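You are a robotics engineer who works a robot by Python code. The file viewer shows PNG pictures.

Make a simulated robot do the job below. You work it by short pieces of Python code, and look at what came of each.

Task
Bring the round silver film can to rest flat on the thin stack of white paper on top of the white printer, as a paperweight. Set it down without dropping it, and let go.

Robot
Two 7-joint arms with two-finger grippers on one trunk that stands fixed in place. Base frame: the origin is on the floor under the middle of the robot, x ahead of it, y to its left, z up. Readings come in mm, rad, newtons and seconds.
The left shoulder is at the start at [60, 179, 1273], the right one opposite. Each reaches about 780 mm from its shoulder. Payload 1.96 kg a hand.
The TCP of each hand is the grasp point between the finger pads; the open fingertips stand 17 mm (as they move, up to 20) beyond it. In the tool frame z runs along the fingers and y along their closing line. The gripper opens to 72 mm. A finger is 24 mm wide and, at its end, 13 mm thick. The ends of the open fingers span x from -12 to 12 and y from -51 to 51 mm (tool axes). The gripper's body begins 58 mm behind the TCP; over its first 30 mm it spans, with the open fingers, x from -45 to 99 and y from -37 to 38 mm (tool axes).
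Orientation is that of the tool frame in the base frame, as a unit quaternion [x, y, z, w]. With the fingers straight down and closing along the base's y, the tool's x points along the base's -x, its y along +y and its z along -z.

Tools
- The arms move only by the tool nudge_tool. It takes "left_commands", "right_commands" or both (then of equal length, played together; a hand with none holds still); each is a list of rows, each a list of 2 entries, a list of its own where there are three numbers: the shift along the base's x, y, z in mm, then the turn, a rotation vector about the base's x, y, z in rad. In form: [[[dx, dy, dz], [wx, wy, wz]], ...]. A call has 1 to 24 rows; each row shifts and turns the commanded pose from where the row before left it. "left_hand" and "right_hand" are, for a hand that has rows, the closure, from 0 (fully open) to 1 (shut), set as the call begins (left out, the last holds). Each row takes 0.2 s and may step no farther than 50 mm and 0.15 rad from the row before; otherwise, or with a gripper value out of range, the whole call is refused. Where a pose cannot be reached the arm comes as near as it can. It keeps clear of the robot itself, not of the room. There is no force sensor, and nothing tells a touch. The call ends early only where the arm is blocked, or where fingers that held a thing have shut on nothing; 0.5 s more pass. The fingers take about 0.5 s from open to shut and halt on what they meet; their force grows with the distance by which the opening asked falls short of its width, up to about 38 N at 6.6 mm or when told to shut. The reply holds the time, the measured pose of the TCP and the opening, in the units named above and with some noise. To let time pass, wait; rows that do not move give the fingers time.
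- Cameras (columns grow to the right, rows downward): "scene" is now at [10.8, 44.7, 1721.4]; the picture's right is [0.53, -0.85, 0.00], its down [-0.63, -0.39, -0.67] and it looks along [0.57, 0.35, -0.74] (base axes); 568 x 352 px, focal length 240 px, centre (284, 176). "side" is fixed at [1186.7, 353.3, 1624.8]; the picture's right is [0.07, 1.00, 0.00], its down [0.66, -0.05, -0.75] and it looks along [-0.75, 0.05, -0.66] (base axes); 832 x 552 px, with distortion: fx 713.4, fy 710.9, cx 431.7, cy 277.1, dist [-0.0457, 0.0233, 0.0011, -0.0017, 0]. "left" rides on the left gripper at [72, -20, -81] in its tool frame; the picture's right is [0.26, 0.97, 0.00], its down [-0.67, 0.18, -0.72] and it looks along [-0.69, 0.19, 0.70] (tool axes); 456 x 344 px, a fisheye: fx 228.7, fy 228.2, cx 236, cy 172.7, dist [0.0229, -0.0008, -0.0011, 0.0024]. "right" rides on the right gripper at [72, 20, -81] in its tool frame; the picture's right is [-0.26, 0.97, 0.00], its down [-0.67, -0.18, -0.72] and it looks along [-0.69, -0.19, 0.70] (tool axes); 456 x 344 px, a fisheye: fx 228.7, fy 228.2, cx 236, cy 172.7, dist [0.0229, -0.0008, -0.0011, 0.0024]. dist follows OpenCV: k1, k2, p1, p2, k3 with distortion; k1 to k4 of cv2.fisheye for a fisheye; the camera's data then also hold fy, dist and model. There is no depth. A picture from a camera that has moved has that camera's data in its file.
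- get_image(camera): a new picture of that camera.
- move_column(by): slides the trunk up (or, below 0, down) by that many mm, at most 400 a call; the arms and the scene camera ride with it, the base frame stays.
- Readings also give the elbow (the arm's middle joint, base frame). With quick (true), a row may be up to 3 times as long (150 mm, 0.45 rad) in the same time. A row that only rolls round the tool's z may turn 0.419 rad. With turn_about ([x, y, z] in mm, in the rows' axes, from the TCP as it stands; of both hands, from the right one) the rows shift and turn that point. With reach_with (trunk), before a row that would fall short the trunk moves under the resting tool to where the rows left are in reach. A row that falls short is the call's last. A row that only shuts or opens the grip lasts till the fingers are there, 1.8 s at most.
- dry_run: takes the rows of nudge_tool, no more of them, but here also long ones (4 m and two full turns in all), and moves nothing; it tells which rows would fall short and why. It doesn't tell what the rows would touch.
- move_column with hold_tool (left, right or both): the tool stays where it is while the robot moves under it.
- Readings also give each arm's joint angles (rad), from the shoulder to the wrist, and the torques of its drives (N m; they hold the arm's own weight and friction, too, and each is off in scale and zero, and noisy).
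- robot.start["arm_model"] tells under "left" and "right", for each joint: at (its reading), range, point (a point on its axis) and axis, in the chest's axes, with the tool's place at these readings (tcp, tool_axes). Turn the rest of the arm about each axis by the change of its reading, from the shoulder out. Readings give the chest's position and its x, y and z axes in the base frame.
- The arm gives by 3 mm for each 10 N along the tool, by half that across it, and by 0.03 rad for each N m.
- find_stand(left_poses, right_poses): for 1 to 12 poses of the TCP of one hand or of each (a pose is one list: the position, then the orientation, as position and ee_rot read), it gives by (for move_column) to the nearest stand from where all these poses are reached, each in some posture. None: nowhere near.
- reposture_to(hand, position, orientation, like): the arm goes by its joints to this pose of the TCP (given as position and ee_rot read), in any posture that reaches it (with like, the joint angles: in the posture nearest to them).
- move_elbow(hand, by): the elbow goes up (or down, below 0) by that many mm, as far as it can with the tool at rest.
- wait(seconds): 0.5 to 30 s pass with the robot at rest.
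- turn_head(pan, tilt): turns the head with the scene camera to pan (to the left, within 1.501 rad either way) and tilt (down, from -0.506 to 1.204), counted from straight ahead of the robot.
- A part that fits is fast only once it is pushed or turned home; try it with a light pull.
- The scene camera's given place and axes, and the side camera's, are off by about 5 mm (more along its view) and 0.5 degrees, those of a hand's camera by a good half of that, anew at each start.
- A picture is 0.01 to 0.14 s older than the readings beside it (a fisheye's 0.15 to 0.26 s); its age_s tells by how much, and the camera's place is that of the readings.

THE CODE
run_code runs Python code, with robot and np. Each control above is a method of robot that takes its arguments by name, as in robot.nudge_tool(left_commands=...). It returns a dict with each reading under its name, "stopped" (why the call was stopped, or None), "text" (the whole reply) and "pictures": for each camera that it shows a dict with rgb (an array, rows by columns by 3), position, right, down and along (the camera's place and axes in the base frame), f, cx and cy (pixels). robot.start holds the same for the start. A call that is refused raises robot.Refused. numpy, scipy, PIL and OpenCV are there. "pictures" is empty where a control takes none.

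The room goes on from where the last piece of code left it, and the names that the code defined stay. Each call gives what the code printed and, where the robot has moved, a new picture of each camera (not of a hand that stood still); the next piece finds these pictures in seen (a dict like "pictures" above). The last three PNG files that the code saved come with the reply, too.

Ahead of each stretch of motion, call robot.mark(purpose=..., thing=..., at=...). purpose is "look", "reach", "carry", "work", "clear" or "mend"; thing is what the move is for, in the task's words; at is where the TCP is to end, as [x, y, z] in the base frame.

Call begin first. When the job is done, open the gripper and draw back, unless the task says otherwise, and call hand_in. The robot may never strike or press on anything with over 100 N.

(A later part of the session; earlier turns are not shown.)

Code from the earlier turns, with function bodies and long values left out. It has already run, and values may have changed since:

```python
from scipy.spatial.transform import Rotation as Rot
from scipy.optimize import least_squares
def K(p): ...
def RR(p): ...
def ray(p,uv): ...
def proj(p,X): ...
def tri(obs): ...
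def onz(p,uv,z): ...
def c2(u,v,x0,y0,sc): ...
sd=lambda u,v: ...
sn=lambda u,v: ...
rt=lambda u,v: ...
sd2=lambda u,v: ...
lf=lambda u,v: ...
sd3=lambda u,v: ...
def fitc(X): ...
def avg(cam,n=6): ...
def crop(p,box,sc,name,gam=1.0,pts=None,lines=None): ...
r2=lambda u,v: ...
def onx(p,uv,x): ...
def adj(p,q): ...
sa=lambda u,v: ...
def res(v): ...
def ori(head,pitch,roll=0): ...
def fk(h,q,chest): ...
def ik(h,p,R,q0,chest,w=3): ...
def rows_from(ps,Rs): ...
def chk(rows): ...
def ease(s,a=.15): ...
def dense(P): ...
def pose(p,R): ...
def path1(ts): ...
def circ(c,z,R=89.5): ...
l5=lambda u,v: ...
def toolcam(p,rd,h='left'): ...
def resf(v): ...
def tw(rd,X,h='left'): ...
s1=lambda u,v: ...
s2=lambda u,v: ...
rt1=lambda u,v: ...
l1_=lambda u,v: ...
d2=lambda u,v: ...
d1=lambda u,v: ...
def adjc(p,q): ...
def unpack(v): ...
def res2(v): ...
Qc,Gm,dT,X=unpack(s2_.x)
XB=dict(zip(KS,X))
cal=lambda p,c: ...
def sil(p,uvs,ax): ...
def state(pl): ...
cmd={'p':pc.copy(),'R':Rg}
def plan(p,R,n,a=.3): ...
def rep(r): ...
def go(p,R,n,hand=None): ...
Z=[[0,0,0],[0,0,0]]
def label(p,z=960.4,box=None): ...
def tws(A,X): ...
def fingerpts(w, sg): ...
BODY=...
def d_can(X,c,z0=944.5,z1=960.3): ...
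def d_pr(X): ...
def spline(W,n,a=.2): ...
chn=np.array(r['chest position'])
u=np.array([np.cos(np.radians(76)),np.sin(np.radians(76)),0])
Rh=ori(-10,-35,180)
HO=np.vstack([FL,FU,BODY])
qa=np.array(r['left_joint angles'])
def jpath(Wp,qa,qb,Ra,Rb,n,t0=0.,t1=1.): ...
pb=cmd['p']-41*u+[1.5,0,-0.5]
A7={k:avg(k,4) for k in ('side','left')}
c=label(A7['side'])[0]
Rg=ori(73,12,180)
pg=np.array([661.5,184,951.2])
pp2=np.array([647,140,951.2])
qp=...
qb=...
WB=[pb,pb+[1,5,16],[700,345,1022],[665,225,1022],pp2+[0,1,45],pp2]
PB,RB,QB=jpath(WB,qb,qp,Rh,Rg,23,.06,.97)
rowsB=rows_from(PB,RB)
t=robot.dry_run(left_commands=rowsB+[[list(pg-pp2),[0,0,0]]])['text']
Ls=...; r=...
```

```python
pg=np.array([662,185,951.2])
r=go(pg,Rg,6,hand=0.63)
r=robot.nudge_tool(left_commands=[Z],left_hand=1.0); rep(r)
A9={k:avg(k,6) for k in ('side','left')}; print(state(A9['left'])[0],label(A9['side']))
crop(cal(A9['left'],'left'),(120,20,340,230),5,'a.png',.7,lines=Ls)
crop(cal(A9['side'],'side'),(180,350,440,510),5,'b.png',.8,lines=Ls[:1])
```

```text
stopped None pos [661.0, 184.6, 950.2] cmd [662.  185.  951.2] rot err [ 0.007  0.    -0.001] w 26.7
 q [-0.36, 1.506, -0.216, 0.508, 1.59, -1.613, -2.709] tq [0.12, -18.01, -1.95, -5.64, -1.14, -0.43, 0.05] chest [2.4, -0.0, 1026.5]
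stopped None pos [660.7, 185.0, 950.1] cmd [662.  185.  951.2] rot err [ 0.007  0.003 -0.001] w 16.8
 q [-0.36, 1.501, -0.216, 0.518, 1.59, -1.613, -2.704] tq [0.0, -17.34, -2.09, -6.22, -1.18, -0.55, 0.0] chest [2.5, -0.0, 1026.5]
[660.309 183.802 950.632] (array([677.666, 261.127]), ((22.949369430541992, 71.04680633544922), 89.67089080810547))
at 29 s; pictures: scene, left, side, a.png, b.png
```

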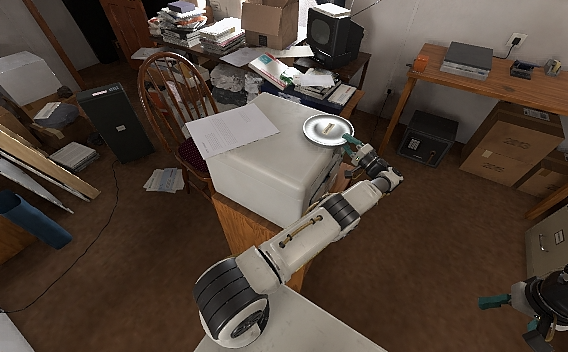

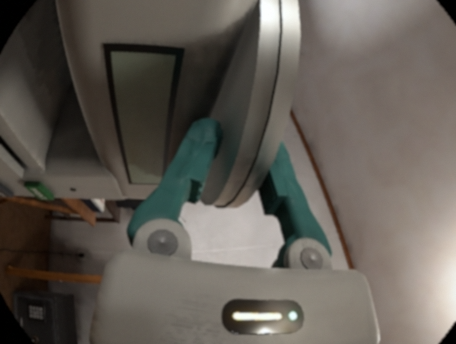

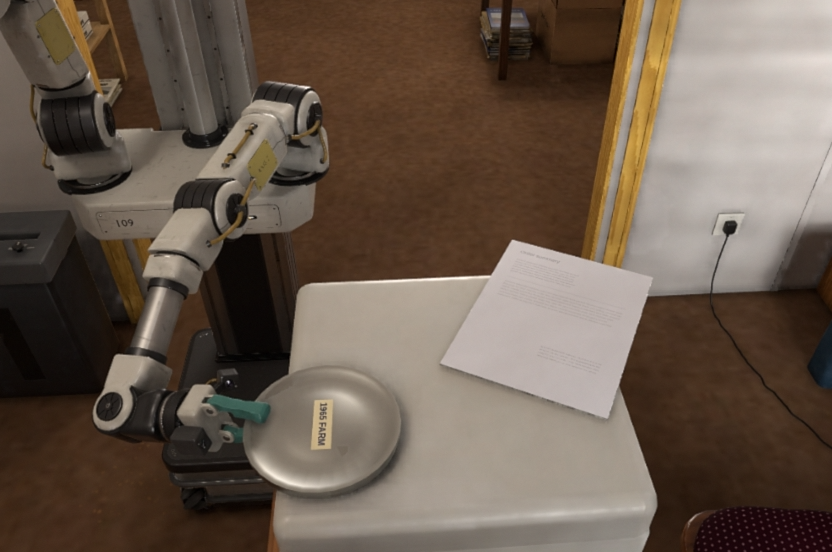

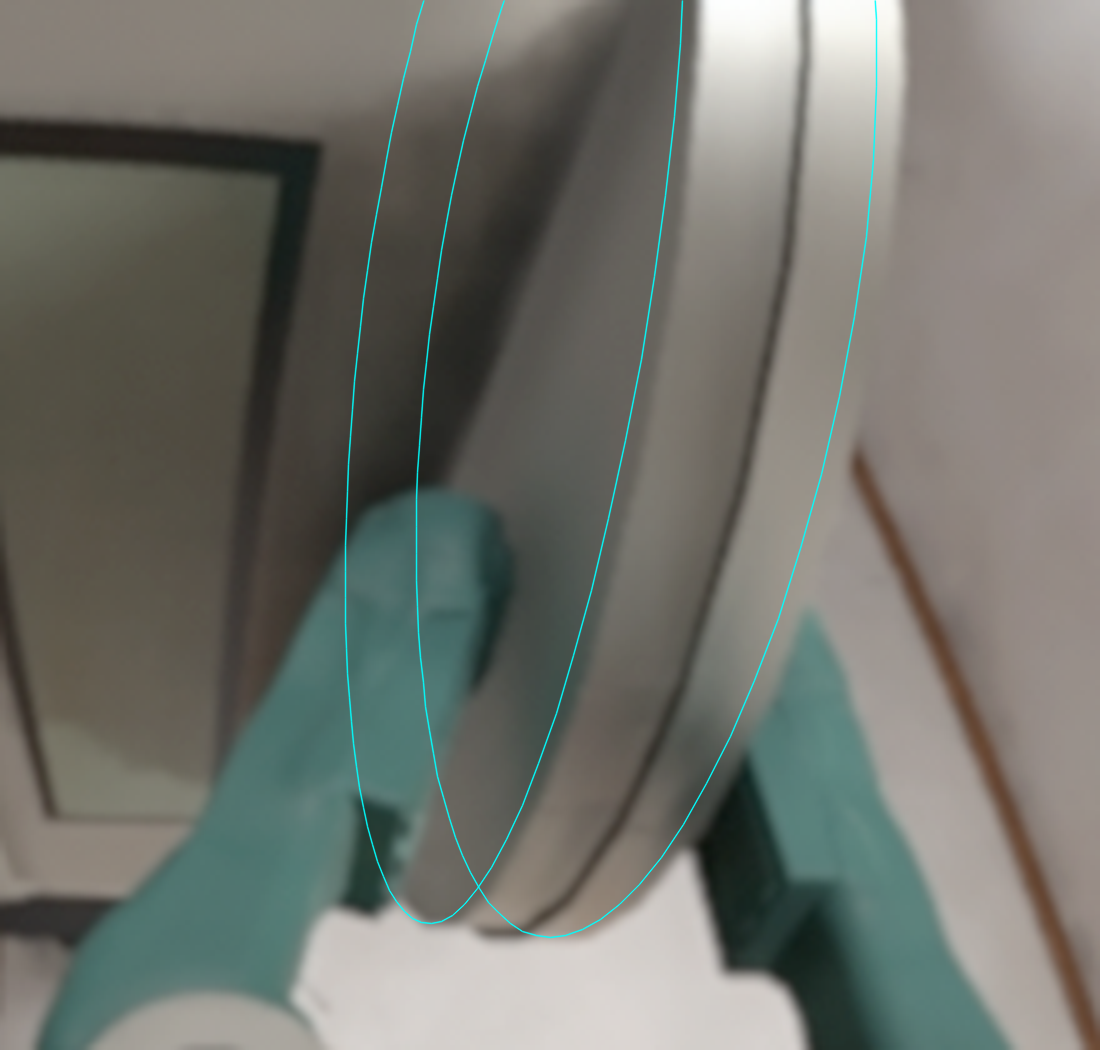

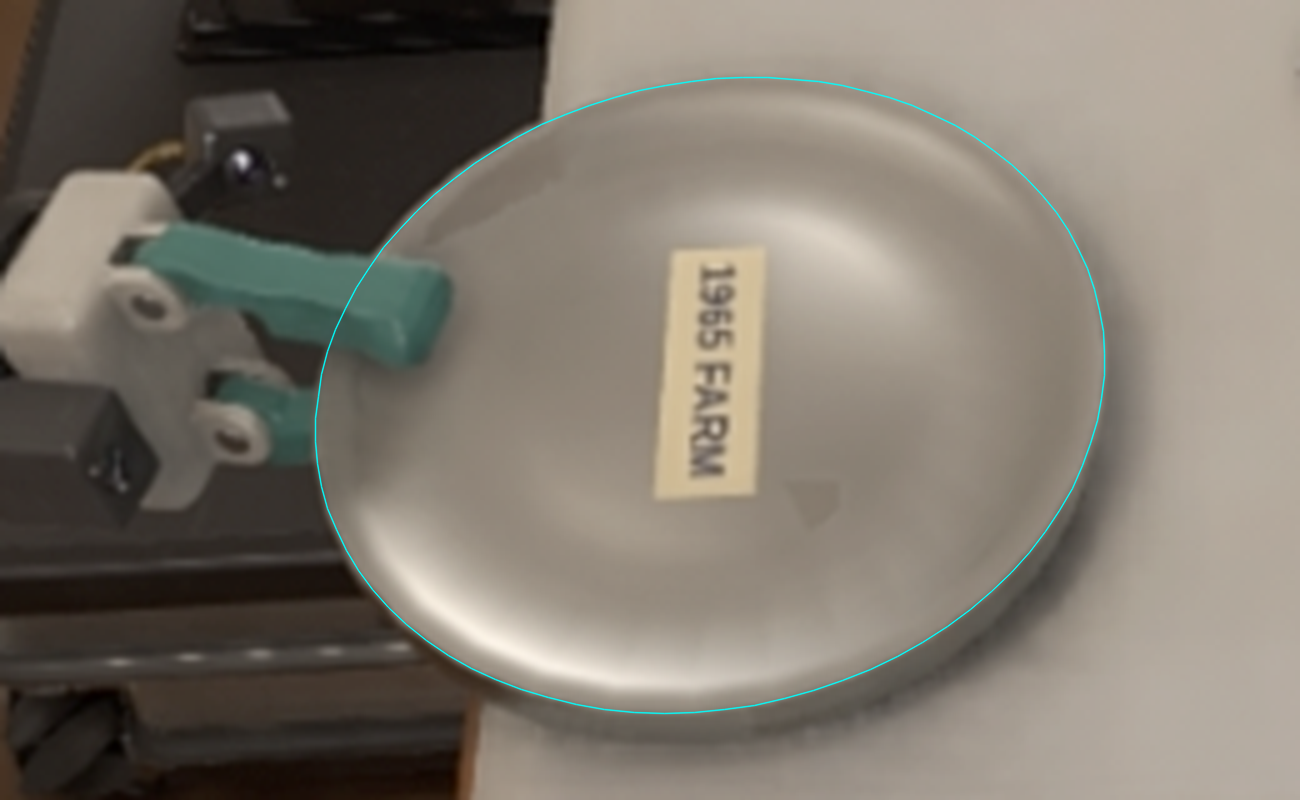

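```python
robot.mark(purpose="carry",thing="round silver film can",at=[378,482,955])
r=go(pg+[-2,2,25],Rg,5)
A10={k:avg(k,6) for k in ('side','left','scene')}; print(state(A10['left'])[0])
p9,R9=state(A9['left']); c=label(A9['side'])[0]
CT=[R9.inv().apply(L_-p9) for L_ in (circ(c,960.8,90),circ(c,945,88))]; ct=R9.inv().apply(np.r_[c,960.4]-p9); print(ct)
print(tws(A10,ct),label(A10['side'],tws(A10,ct)[2]))
L2=[tws(A10,x) for x in CT]
crop(cal(A10['left'],'left'),(120,20,340,230),5,'a.png',.7,lines=L2)
crop(cal(A10['side'],'side'),(180,340,440,510),5,'b.png',.8,lines=L2[:1])
crop(cal(A10['scene'],'scene'),(290,95,390,175),10,'c.png',.8,lines=L2[:1])
```

```text
stopped None pos [659.2, 185.8, 974.7] cmd [660.  187.  976.2] rot err [0.004 0.002 0.   ] w 16.8
 q [-0.37, 1.396, -0.211, 0.635, 1.583, -1.602, -2.691] tq [0.06, -18.58, -2.6, -6.47, -1.66, -0.72, -0.02] chest [2.6, 0.1, 1026.5]
[658.886 185.75  974.93 ]
[ 5.883 -7.405 79.286]
[676.291 263.117 984.27 ] (array([677.071, 263.006]), ((22.898990631103516, 71.44934844970703), 89.72401428222656))
at 30 s; pictures: scene, left, side, a.png, b.png, c.png
```

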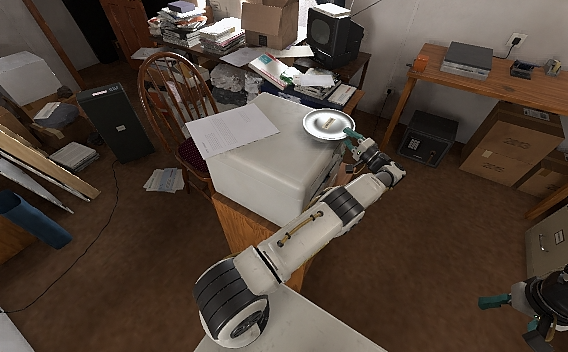

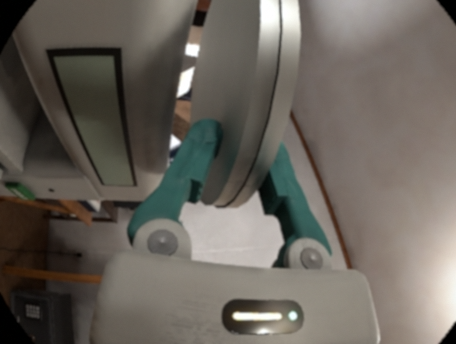

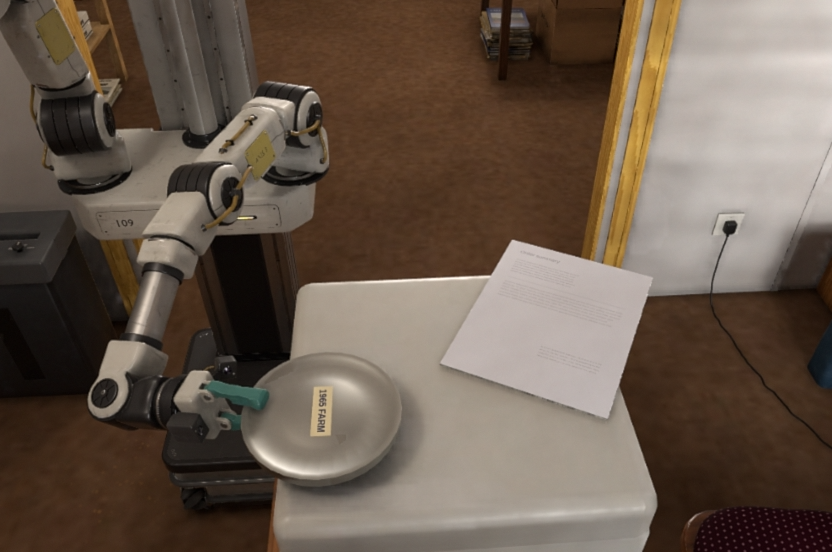

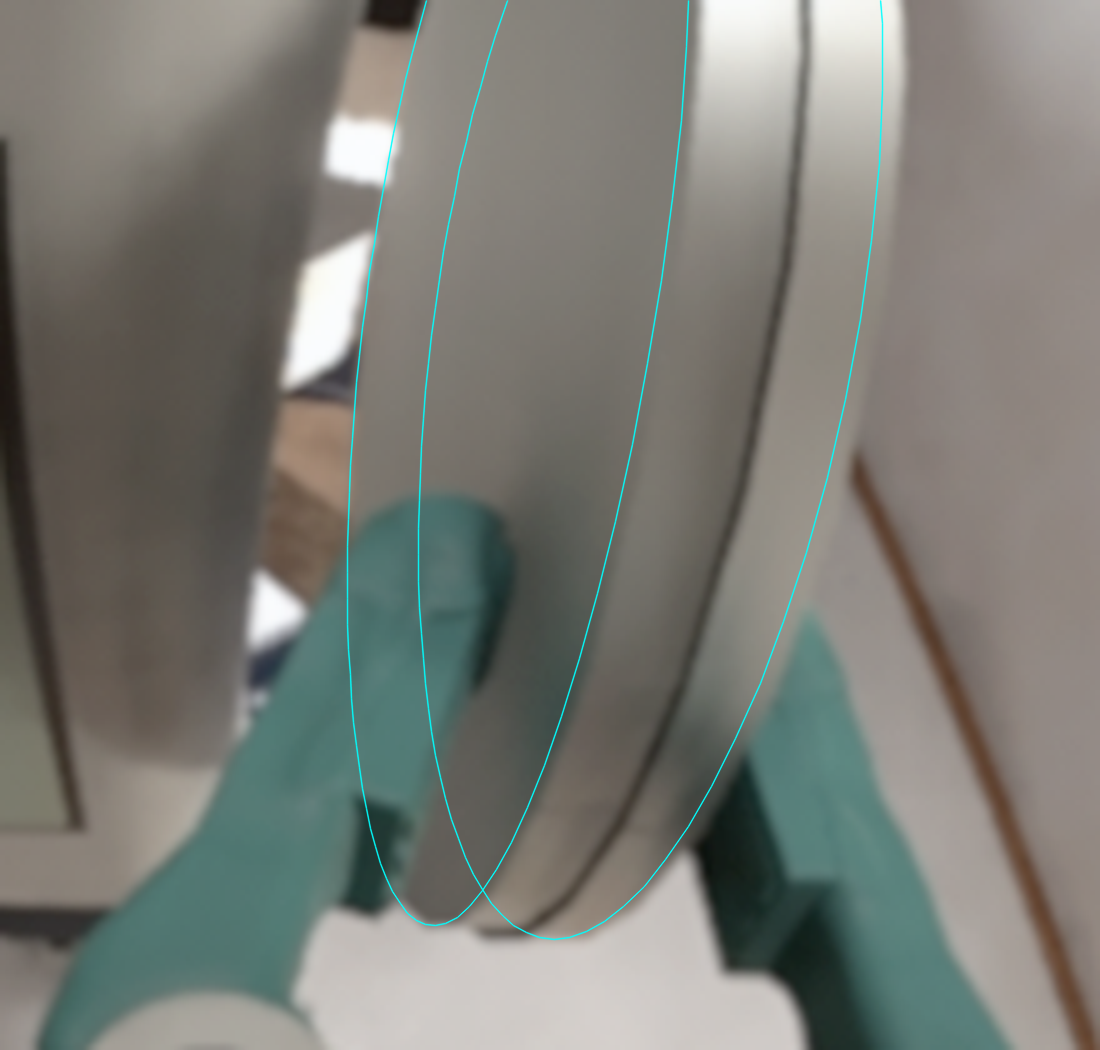

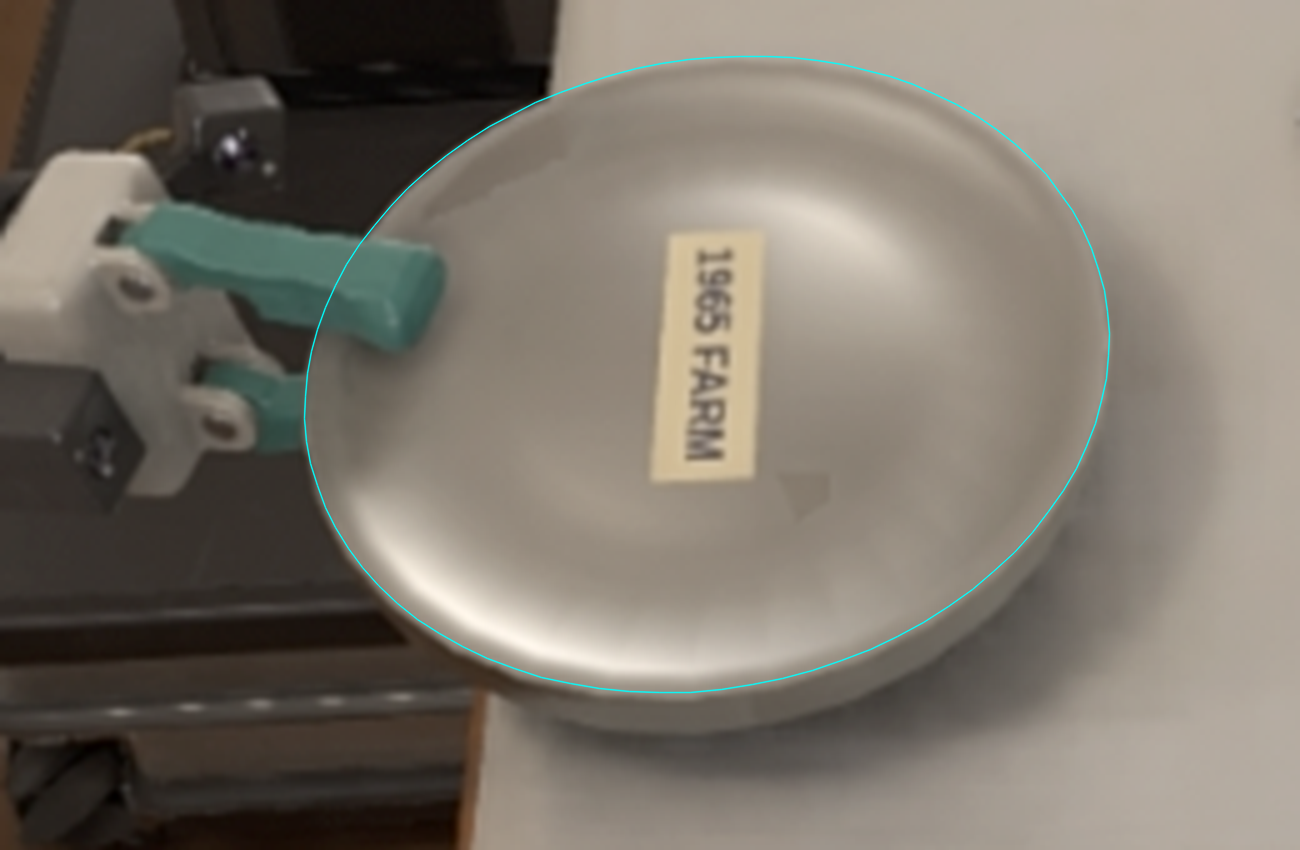

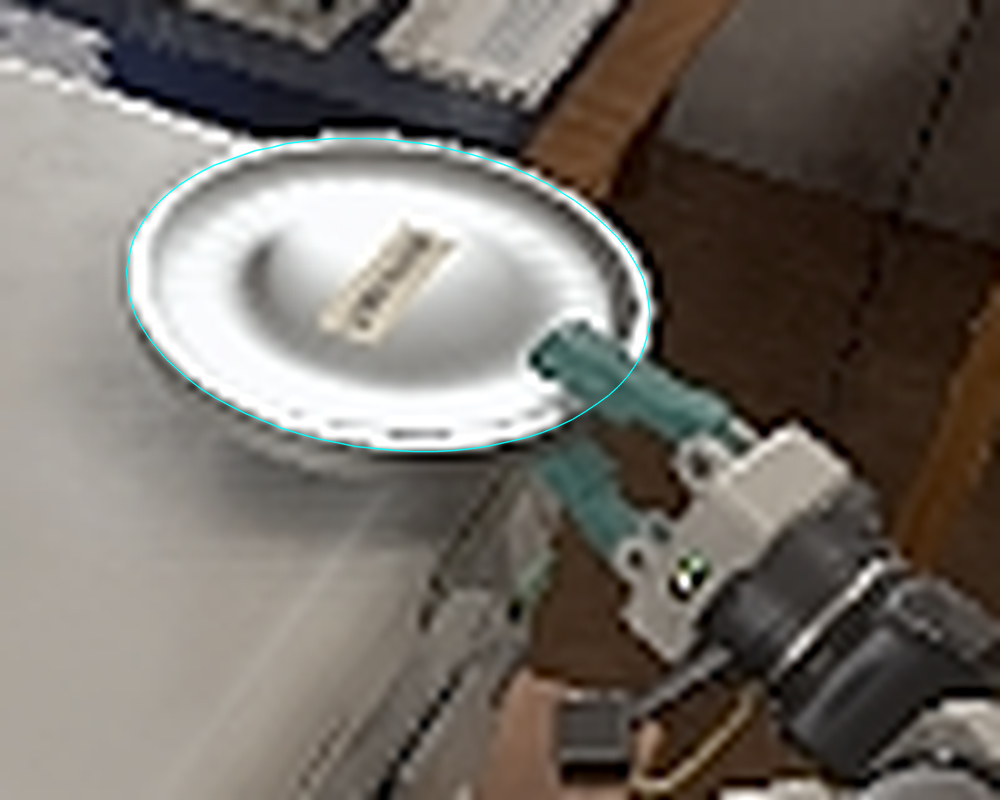

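```python
PAP=np.array([XB[k] for k in ('pA','pB','pC','pD')]); pcen=PAP.mean(0)
e1=(PAP[0]-PAP[1]+PAP[3]-PAP[2])[:2]; e1/=np.linalg.norm(e1); e2=np.array([-e1[1],e1[0]]); print(pcen,e1,e2)
def d_pap(X,flat=False):
    d=X[:,:2]-pcen[:2]; q=np.c_[np.abs(d@e1)-140,np.abs(d@e2)-108.5,np.abs(X[:,2]-946.5)-(500 if flat else 2)]
    return (np.linalg.norm(np.maximum(q,0),axis=1)+np.minimum(q.max(1),0)).min()
F17=fingerpts(17,-1); FLall=np.vstack([fingerpts(w,-1) for w in (17,30,50,72)])
from scipy.optimize import fsolve
for hd in (15,22,30,38):
    R=ori(hd,12.2,180)
    f=lambda v:[d_pr(np.r_[v,954.5]+R.apply(FLall))-2,d_pap(np.r_[v,954.5]+R.apply(F17),True)-4]
    v=fsolve(f,[375,470]); p=np.r_[v,954.5]; cn=p+R.apply(ct)
    print(hd,p.round(1),'can',cn.round(1),'in paper',(108.5+(cn[:2]-pcen[:2])@e2).round(1),'body',d_pap(p+R.apply(BODY),True).round(1),d_pr(p+R.apply(BODY)).round(1),d_pr(p+R.apply(F17)).round(1))
```

```text
[510.99  565.151 948.408] [ 0.884 -0.468] [0.468 0.884]
15 [371.7 484.4 954.5] can [446.5 510.6 964. ] in paper 30.1 body 28.6 65.7 8.7
22 [371.3 483.7 954.5] can [442.4 518.7 964. ] in paper 35.4 body 36.2 59.0 8.5
30 [371.4 483.1 954.5] can [436.9 527.7 964. ] in paper 40.7 body 44.6 50.3 8.3
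38 [372.  482.7 954.5] can [430.7 536.  964. ] in paper 45.2 body 52.9 40.6 7.9
at 30 s; pictures: none, as the robot has not moved
```

```python
Rp=ori(22,12.2,180); pp=np.array([374,481,955.]); p0=cmd['p']
W=[[*p0,73,12],[645,200,1035,71,12],[540,310,1062,54,12],[405,440,1050,29,12.2],[374,479,1015,22,12.2],[*(pp+[-1,-1,25]),22,12.2]]
PC,RC=spline(W,24,.18); rowsC=rows_from(PC,RC); print(chk(rowsC))
HC=np.vstack([F17,BODY]); q=np.array(r['left_joint angles']); ok=True
for p,R in zip(PC,RC):
    X=p+R.apply(HC); q,err=ik('left',p,R,q,chn); pts=fk('left',q,chn)[2]
    v=(d_pr(X),d_pap(X),d_pr(dense(pts[1:6])),(p+R.apply(CT[1]))[:,2].min()); ok&=v[0]>5 and v[1]>5 and v[2]>70
    print(p.round(0),np.round(v),q.round(2),round(err,1))
t=robot.dry_run(left_commands=rowsC+[[[1,1,-26],[0,0,0]],[[-40,-16,0],[0,0,0]]])['text']; print(t,ok)
if 'every row' in t and ok:
    robot.mark(purpose="carry",thing="round silver film can",at=[float(v) for v in pp])
    r=robot.nudge_tool(left_commands=rowsC); cmd['p']=PC[-1].copy(); cmd['R']=Rp; rep(r)
    A11={k:avg(k,6) for k in ('side','left','scene')}; print(state(A11['left'])[0],tws(A11,ct),label(A11['side'],tws(A11,ct)[2]))
    L2=[tws(A11,x) for x in CT]; LP=dense(np.vstack([PAP,PAP[:1]]))
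    crop(cal(A11['left'],'left'),(20,0,340,230),4,'a.png',.7,lines=L2+[LP])
    crop(cal(A11['side'],'side'),(380,190,670,430),4,'b.png',.8,lines=L2[:1]+[LP])
```

```text
(np.float64(29.51323084182552), np.float64(0.06235943918108974))
[660. 187. 976.] [ 18. 205. 177. 969.] [-0.36  1.41 -0.21  0.6   1.58 -1.6  -2.71] 0.0
[660. 187. 980.] [ 21. 205. 179. 973.] [-0.36  1.4  -0.21  0.62  1.58 -1.6  -2.7 ] 0.0
[658. 188. 991.] [ 30. 205. 187. 984.] [-0.37  1.35 -0.21  0.69  1.58 -1.59 -2.69] 0.0
[ 655.  191. 1009.] [  44.  204.  194. 1002.] [-0.38  1.26 -0.22  0.79  1.57 -1.57 -2.67] 0.0
[ 649.  196. 1028.] [  52.  203.  196. 1022.] [-0.39  1.16 -0.23  0.92  1.56 -1.55 -2.64] 0.0
[ 640.  205. 1039.] [  54.  197.  191. 1032.] [-0.4   1.06 -0.24  1.07  1.54 -1.52 -2.58] 0.0
[ 626.  219. 1046.] [  55.  184.  178. 1040.] [-0.41  0.96 -0.25  1.25  1.5  -1.48 -2.5 ] 0.0
[ 609.  237. 1052.] [  55.  169.  162. 1045.] [-0.41  0.84 -0.27  1.44  1.44 -1.43 -2.4 ] 0.0
[ 590.  258. 1057.] [  53.  152.  143. 1050.] [-0.41  0.74 -0.3   1.63  1.35 -1.38 -2.29] 0.0
[ 570.  279. 1060.] [  52.  139.  124. 1053.] [-0.4   0.64 -0.32  1.8   1.25 -1.33 -2.18] 0.0
[ 550.  299. 1062.] [  48.  129.  107. 1055.] [-0.38  0.55 -0.36  1.94  1.13 -1.3  -2.08] 0.0
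[ 532.  318. 1062.] [  42.  123.   93. 1055.] [-0.36  0.48 -0.39  2.06  1.01 -1.28 -1.99] 0.0
[ 514.  335. 1062.] [  37.  119.   86. 1055.] [-0.33  0.42 -0.42  2.17  0.88 -1.27 -1.89] 0.0
[ 495.  353. 1061.] [  41.  114.   90. 1054.] [-0.3   0.37 -0.46  2.27  0.72 -1.27 -1.79] 0.0
[ 476.  370. 1060.] [  46.  109.  104. 1053.] [-0.25  0.32 -0.51  2.36  0.55 -1.27 -1.69] 0.0
[ 458.  387. 1058.] [  52.  100.  121. 1052.] [-0.19  0.29 -0.56  2.43  0.37 -1.29 -1.59] 0.0
[ 439.  404. 1056.] [  58.   89.  139. 1050.] [-0.12  0.28 -0.61  2.47  0.19 -1.32 -1.49] 0.0
[ 422.  421. 1053.] [  61.   77.  157. 1047.] [-0.05  0.28 -0.67  2.5   0.   -1.36 -1.39] 0.0
[ 407.  438. 1050.] [  63.   66.  174. 1044.] [ 0.03  0.31 -0.72  2.5  -0.17 -1.42 -1.3 ] 0.0
[ 391.  457. 1042.] [  67.   56.  191. 1036.] [ 0.13  0.39 -0.77  2.47 -0.32 -1.51 -1.19] 0.0
[ 377.  475. 1026.] [  63.   44.  202. 1019.] [ 0.24  0.51 -0.77  2.42 -0.42 -1.64 -1.1 ] 0.0
[ 374.  479. 1009.] [  49.   37.  203. 1003.] [ 0.28  0.6  -0.74  2.39 -0.41 -1.71 -1.09] 0.0
[373. 480. 994.] [ 36.  27. 201. 988.] [ 0.31  0.66 -0.71  2.38 -0.38 -1.76 -1.09] 0.0
[373. 480. 984.] [ 27.  18. 198. 977.] [ 0.33  0.7  -0.69  2.37 -0.36 -1.78 -1.1 ] 0.0
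[373. 480. 980.] [ 24.  15. 197. 974.] [ 0.33  0.72 -0.68  2.36 -0.35 -1.79 -1.1 ] 0.0
Traceback (most recent call last):
  File "code30", line 10, in <module>
    t=robot.dry_run(left_commands=rowsC+[[[1,1,-26],[0,0,0]],[[-40,-16,0],[0,0,0]]])['text']; print(t,ok)
      ~~~~~~~~~~~~~^^^^^^^^^^^^^^^^^^^^^^^^^^^^^^^^^^^^^^^^^^^^^^^^^^^^^^^^^^^^^^^^^
Refused: the rows must be a list of 1 to 24 entries
at 30 s; pictures: none, as the robot has not moved
```

```python
t=robot.dry_run(left_commands=rowsC)['text']
t2=robot.dry_run(left_commands=rows_from(PC[::2],RC[::2])+[[[1,1,-26],[0,0,0]],[[-40,-16,0],[0,0,0]]])['text']; print(t,t2,ok)
if 'every row' in t and 'every row' in t2 and ok:
    robot.mark(purpose="carry",thing="round silver film can",at=[float(v) for v in pp])
    r=robot.nudge_tool(left_commands=rowsC); cmd['p']=PC[-1].copy(); cmd['R']=Rp; rep(r)
    A11={k:avg(k,6) for k in ('side','left','scene')}; print(state(A11['left'])[0],tws(A11,ct),label(A11['side'],tws(A11,ct)[2],(450,200,580,350)))
    L2=[tws(A11,x) for x in CT]; LP=dense(np.vstack([PAP,PAP[:1]]))
    crop(cal(A11['left'],'left'),(20,0,340,230),4,'a.png',.7,lines=L2+[LP])
    crop(cal(A11['side'],'side'),(380,190,670,430),4,'b.png',.8,lines=L2[:1]+[LP])
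```

```text
every row is in reach every row is in reach True
stopped None pos [371.2, 479.7, 980.9] cmd [373. 480. 980.] rot err [ 0.002 -0.     0.002] w 16.2
 q [0.305, 0.717, -0.705, 2.375, -0.34, -1.801, -1.089] tq [0.07, -10.48, -2.98, -3.53, 0.78, -1.55, 0.02] chest [1.0, 0.5, 1028.3]
[370.812 480.796 979.354] [441.799 516.123 988.763] (array([436.506, 519.198]), ((23.131916046142578, 70.57189178466797), 41.192115783691406))
at 36 s; pictures: scene, left, side, a.png, b.png
```

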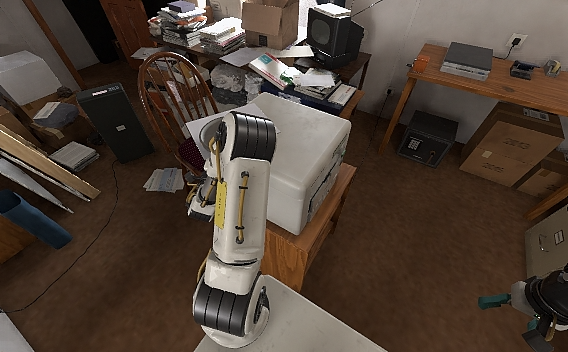

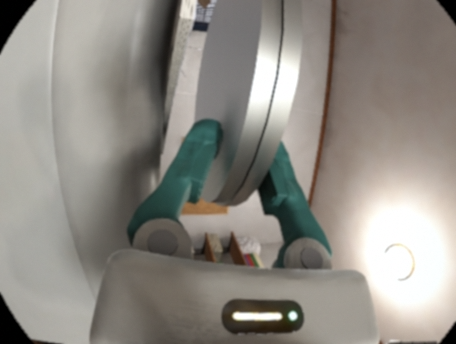

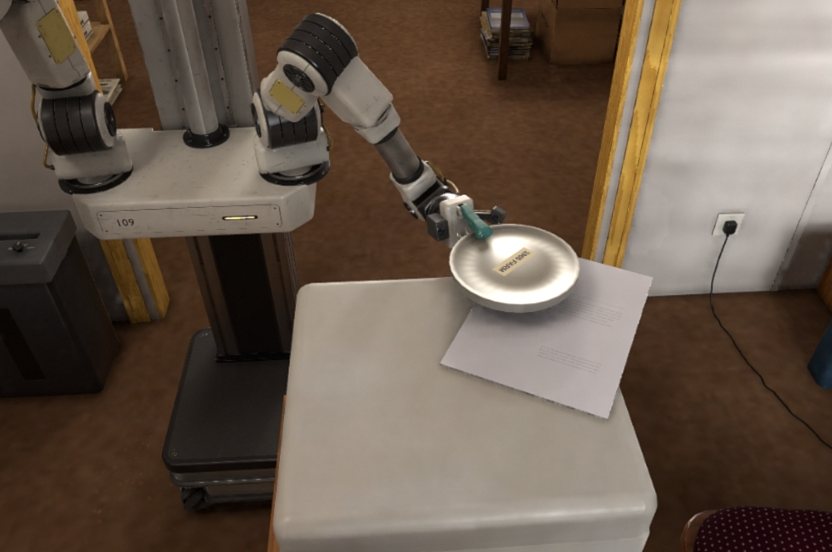

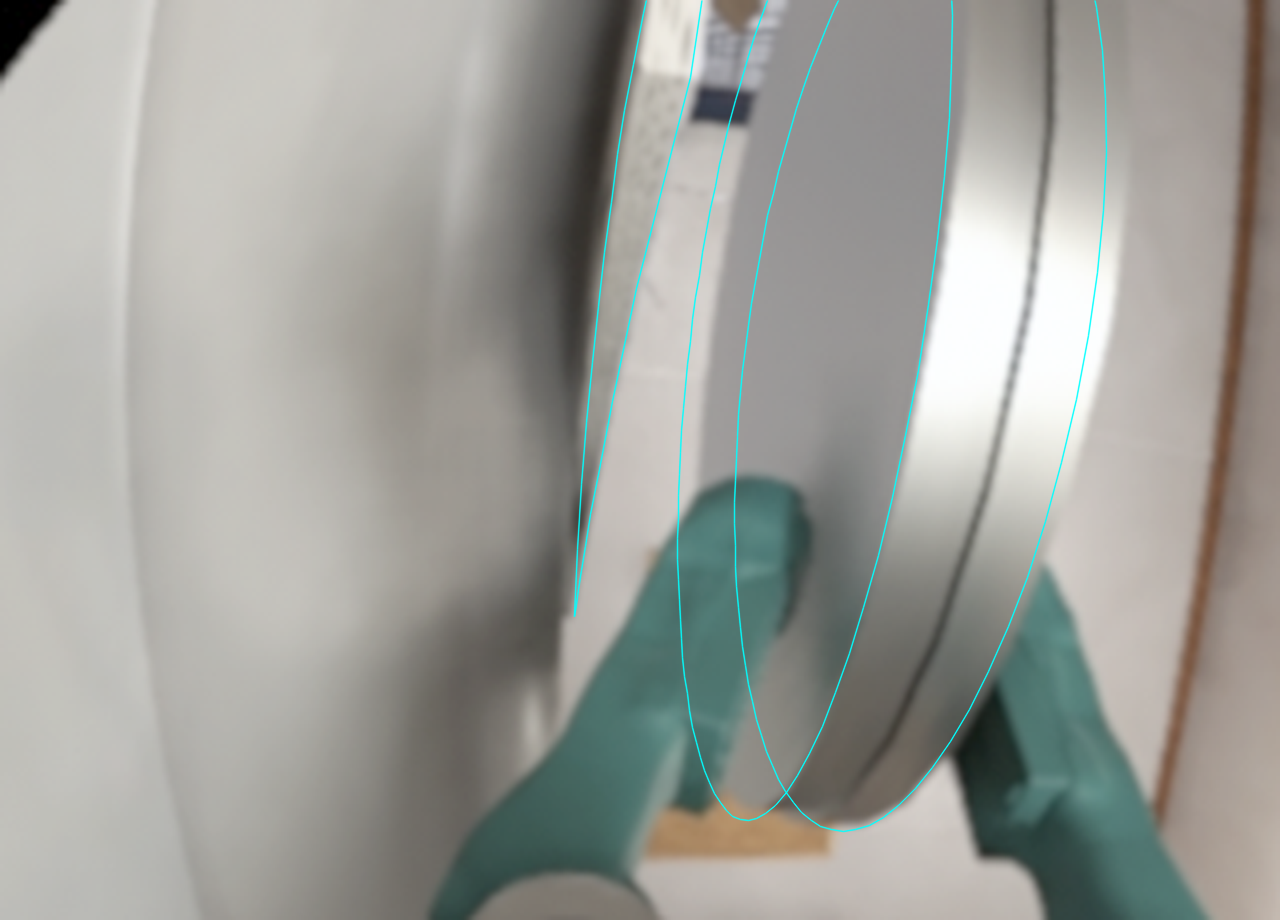

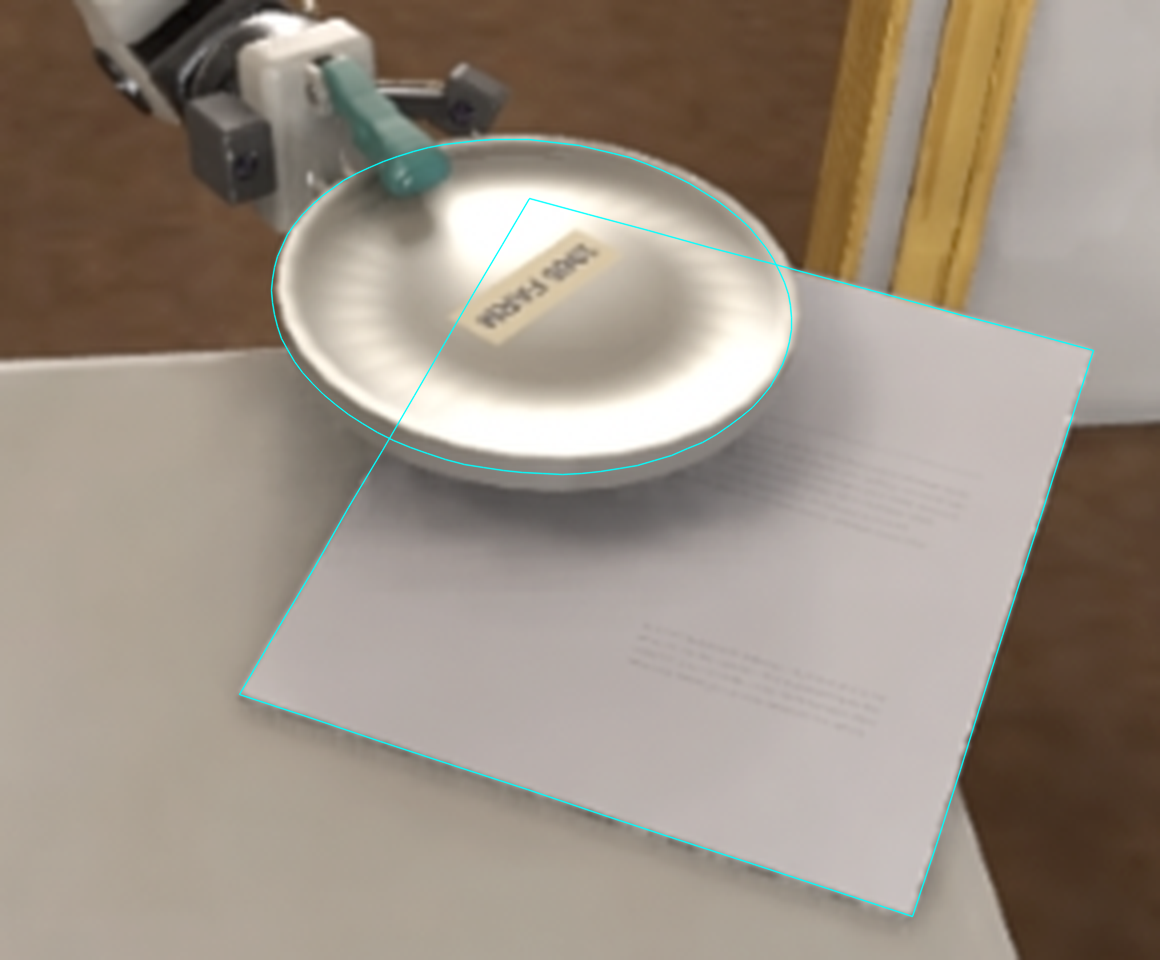

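```python
A11={k:avg(k,10) for k in ('side','left')}
ha=lambda u,v:c2(u,v,20,0,4); sb=lambda u,v:c2(u,v,380,190,4)
cl=cal(A11['left'],'left'); cs=cal(A11['side'],'side'); p11,R11=state(A11['left']); print(p11,(R11*Rp.inv()).as_rotvec())
print('pivot',proj(cs,tws(A11,[Gm[0]*[-1,1,1]])),sb(315,91))
def cdense(c,z,R):
    a=np.linspace(0,2*np.pi,3000); return np.c_[c[0]+R*np.cos(a),c[1]+R*np.sin(a),np.full(3000,z)]
TOP=R9.inv().apply(cdense(c,960.5,90)-p9); BOT=R9.inv().apply(cdense(c,945,88)-p9); piv=np.array([0,0,11.])
far=[ha(*q) for q in [(768,40),(755,100),(742,160),(725,250),(710,350),(700,460)]]
srim=[sb(*q) for q in [(277,285),(310,365),(400,425),(560,457),(700,430),(775,375),(799,310),(770,240),(690,172),(540,134),(320,200)]]
def mv(X,v): return Rot.from_rotvec(v[:3]).apply(X-piv)+piv
def rf(v):
    a=proj(cl,p11+R11.apply(mv(BOT,v))); b=proj(cs,p11+R11.apply(mv(TOP,v)))+v[3:5]
    return np.r_[[np.linalg.norm(a-q,axis=1).min() for q in far],[np.linalg.norm(b-q,axis=1).min() for q in srim],v[3:5]*.5]
ft=least_squares(rf,[-.04,.02,0,0,0],x_scale=[.01,.01,.01,1,1],diff_step=None); print(ft.x,ft.fun.round(1))
nt=Rot.from_rotvec(ft.x[:3]).apply(R9.inv().apply([0,0,1])); nw=R11.apply(nt); print('normal',nw)
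CT2=[mv(x,ft.x) for x in CT]; ct2=mv(ct,ft.x)
dR=Rot.from_rotvec(np.cross(nw,[0,0,1])); Rn=dR*R11; print(dR.as_rotvec())
zp=948.6-Rn.apply(CT2[1])[:,2].mean(); print(zp)
for xy in ([373,481],[375,480],[376,480]):
    p=np.r_[xy,zp]; print(p,p+Rn.apply(ct2),d_pr(p+Rn.apply(fingerpts(36,-1))),d_pap(p+Rn.apply(F17),True))
crop(cl,(120,0,340,230),5,'a.png',.7,lines=[tws(A11,x) for x in CT2])
crop(cs,(420,180,600,320),7,'b.png',.8,lines=[tws(A11,CT2[0])],pts=tws(A11,np.vstack([Gm[0]*[-1,1,1],fingerpts(16,1)[:60]])))
```

```text
[370.812 480.796 979.354] [0.002 0.003 0.004]
pivot [[458.103 213.035]] (458.375, 212.375)
[-0.034  0.039 -0.003  0.105 -0.571] [ 0.9  0.   0.3  0.4  0.3  0.4  0.2  0.6  0.2  0.2  0.1  0.1  0.3  0.4  0.8  0.9  0.4  0.1 -0.3]
normal [-0.032 -0.001  0.999]
[-0.001  0.032  0.   ]
954.6016458200138
[373.    481.    954.602] [442.83  518.547 964.   ] 2.265483111546189 5.727057225717317
[375.    480.    954.602] [444.83  517.547 964.   ] 0.29441206066573855 5.674348143261639
[376.    480.    954.602] [445.83  517.547 964.   ] -0.688482197370007 5.206175179043356
at 36 s; pictures: a.png, b.png
```

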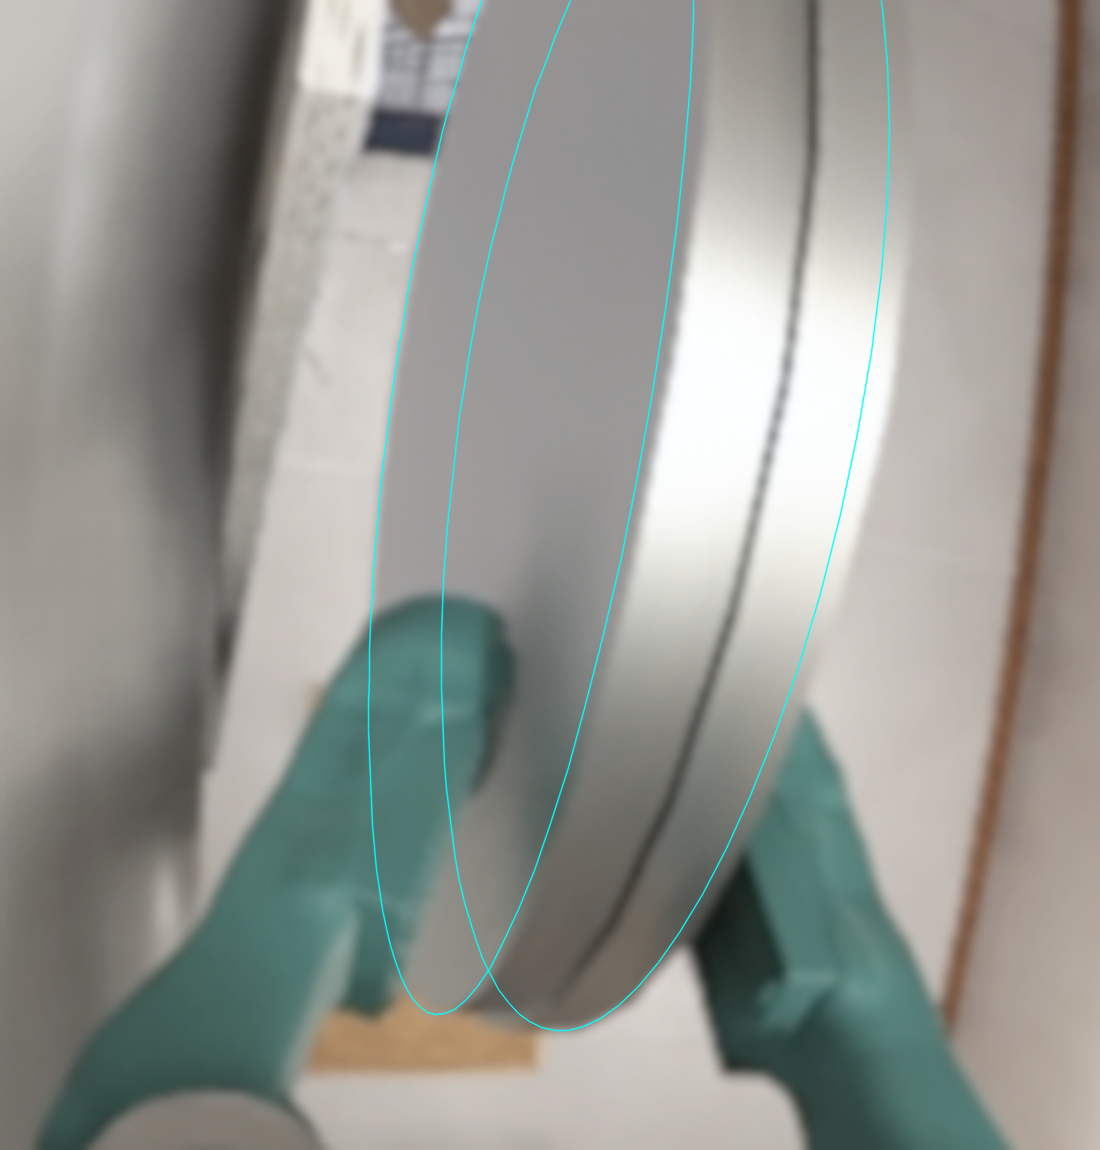

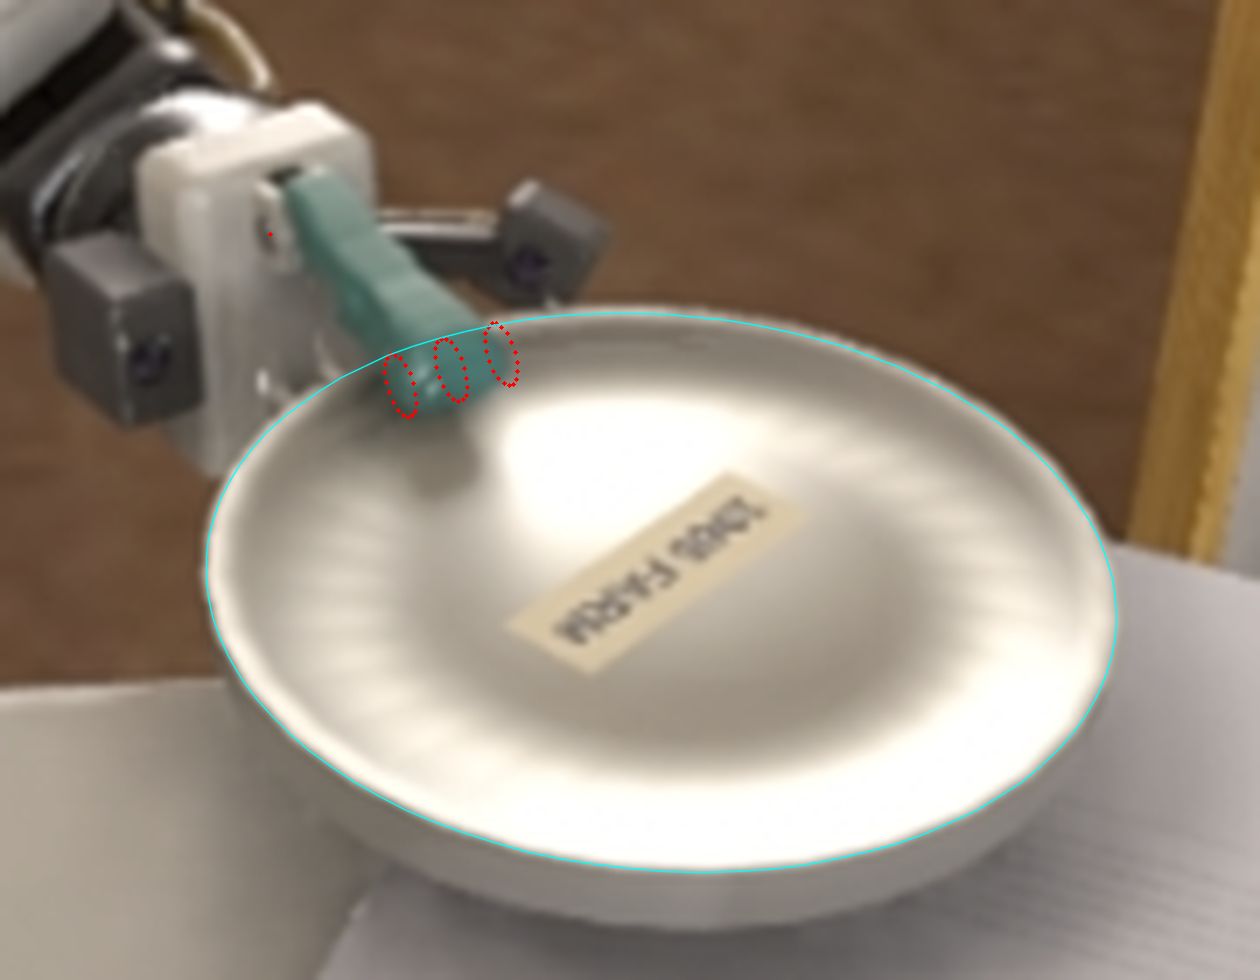

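```python
Rp2=Rot.from_rotvec([-0.001,0.037,0])*Rp
robot.mark(purpose="carry",thing="round silver film can",at=[374,481,955])
r=go([375.5,480.2,955.5],Rp2,7)
A12={k:avg(k,6) for k in ('side','left')}; print(state(A12['left'])[0],tws(A12,ct2),label(A12['side'],964.2,(470,230,560,320)))
L2=[tws(A12,x) for x in CT2]; print(L2[1][:,2].min(),L2[1][:,2].max())
crop(cal(A12['left'],'left'),(120,0,340,230),5,'a.png',.7)
crop(cal(A12['side'],'side'),(380,190,670,430),4,'b.png',.8,lines=L2[:1]+[LP])
```

```text
stopped None pos [373.3, 482.0, 955.6] cmd [375.5 480.2 955.5] rot err [-0.001 -0.006 -0.005] w 16.2
 q [0.33, 0.803, -0.67, 2.342, -0.321, -1.826, -1.098] tq [0.22, -10.77, -3.16, -3.21, 0.89, -1.54, -0.03] chest [1.0, 0.6, 1028.3]
[372.866 481.323 955.004] [442.876 518.487 964.579] (array([440.938, 519.072]), ((23.4169921875, 71.82460021972656), 41.823448181152344))
948.8539587083252 949.5044300610895
at 37 s; pictures: scene, left, side, a.png, b.png
```

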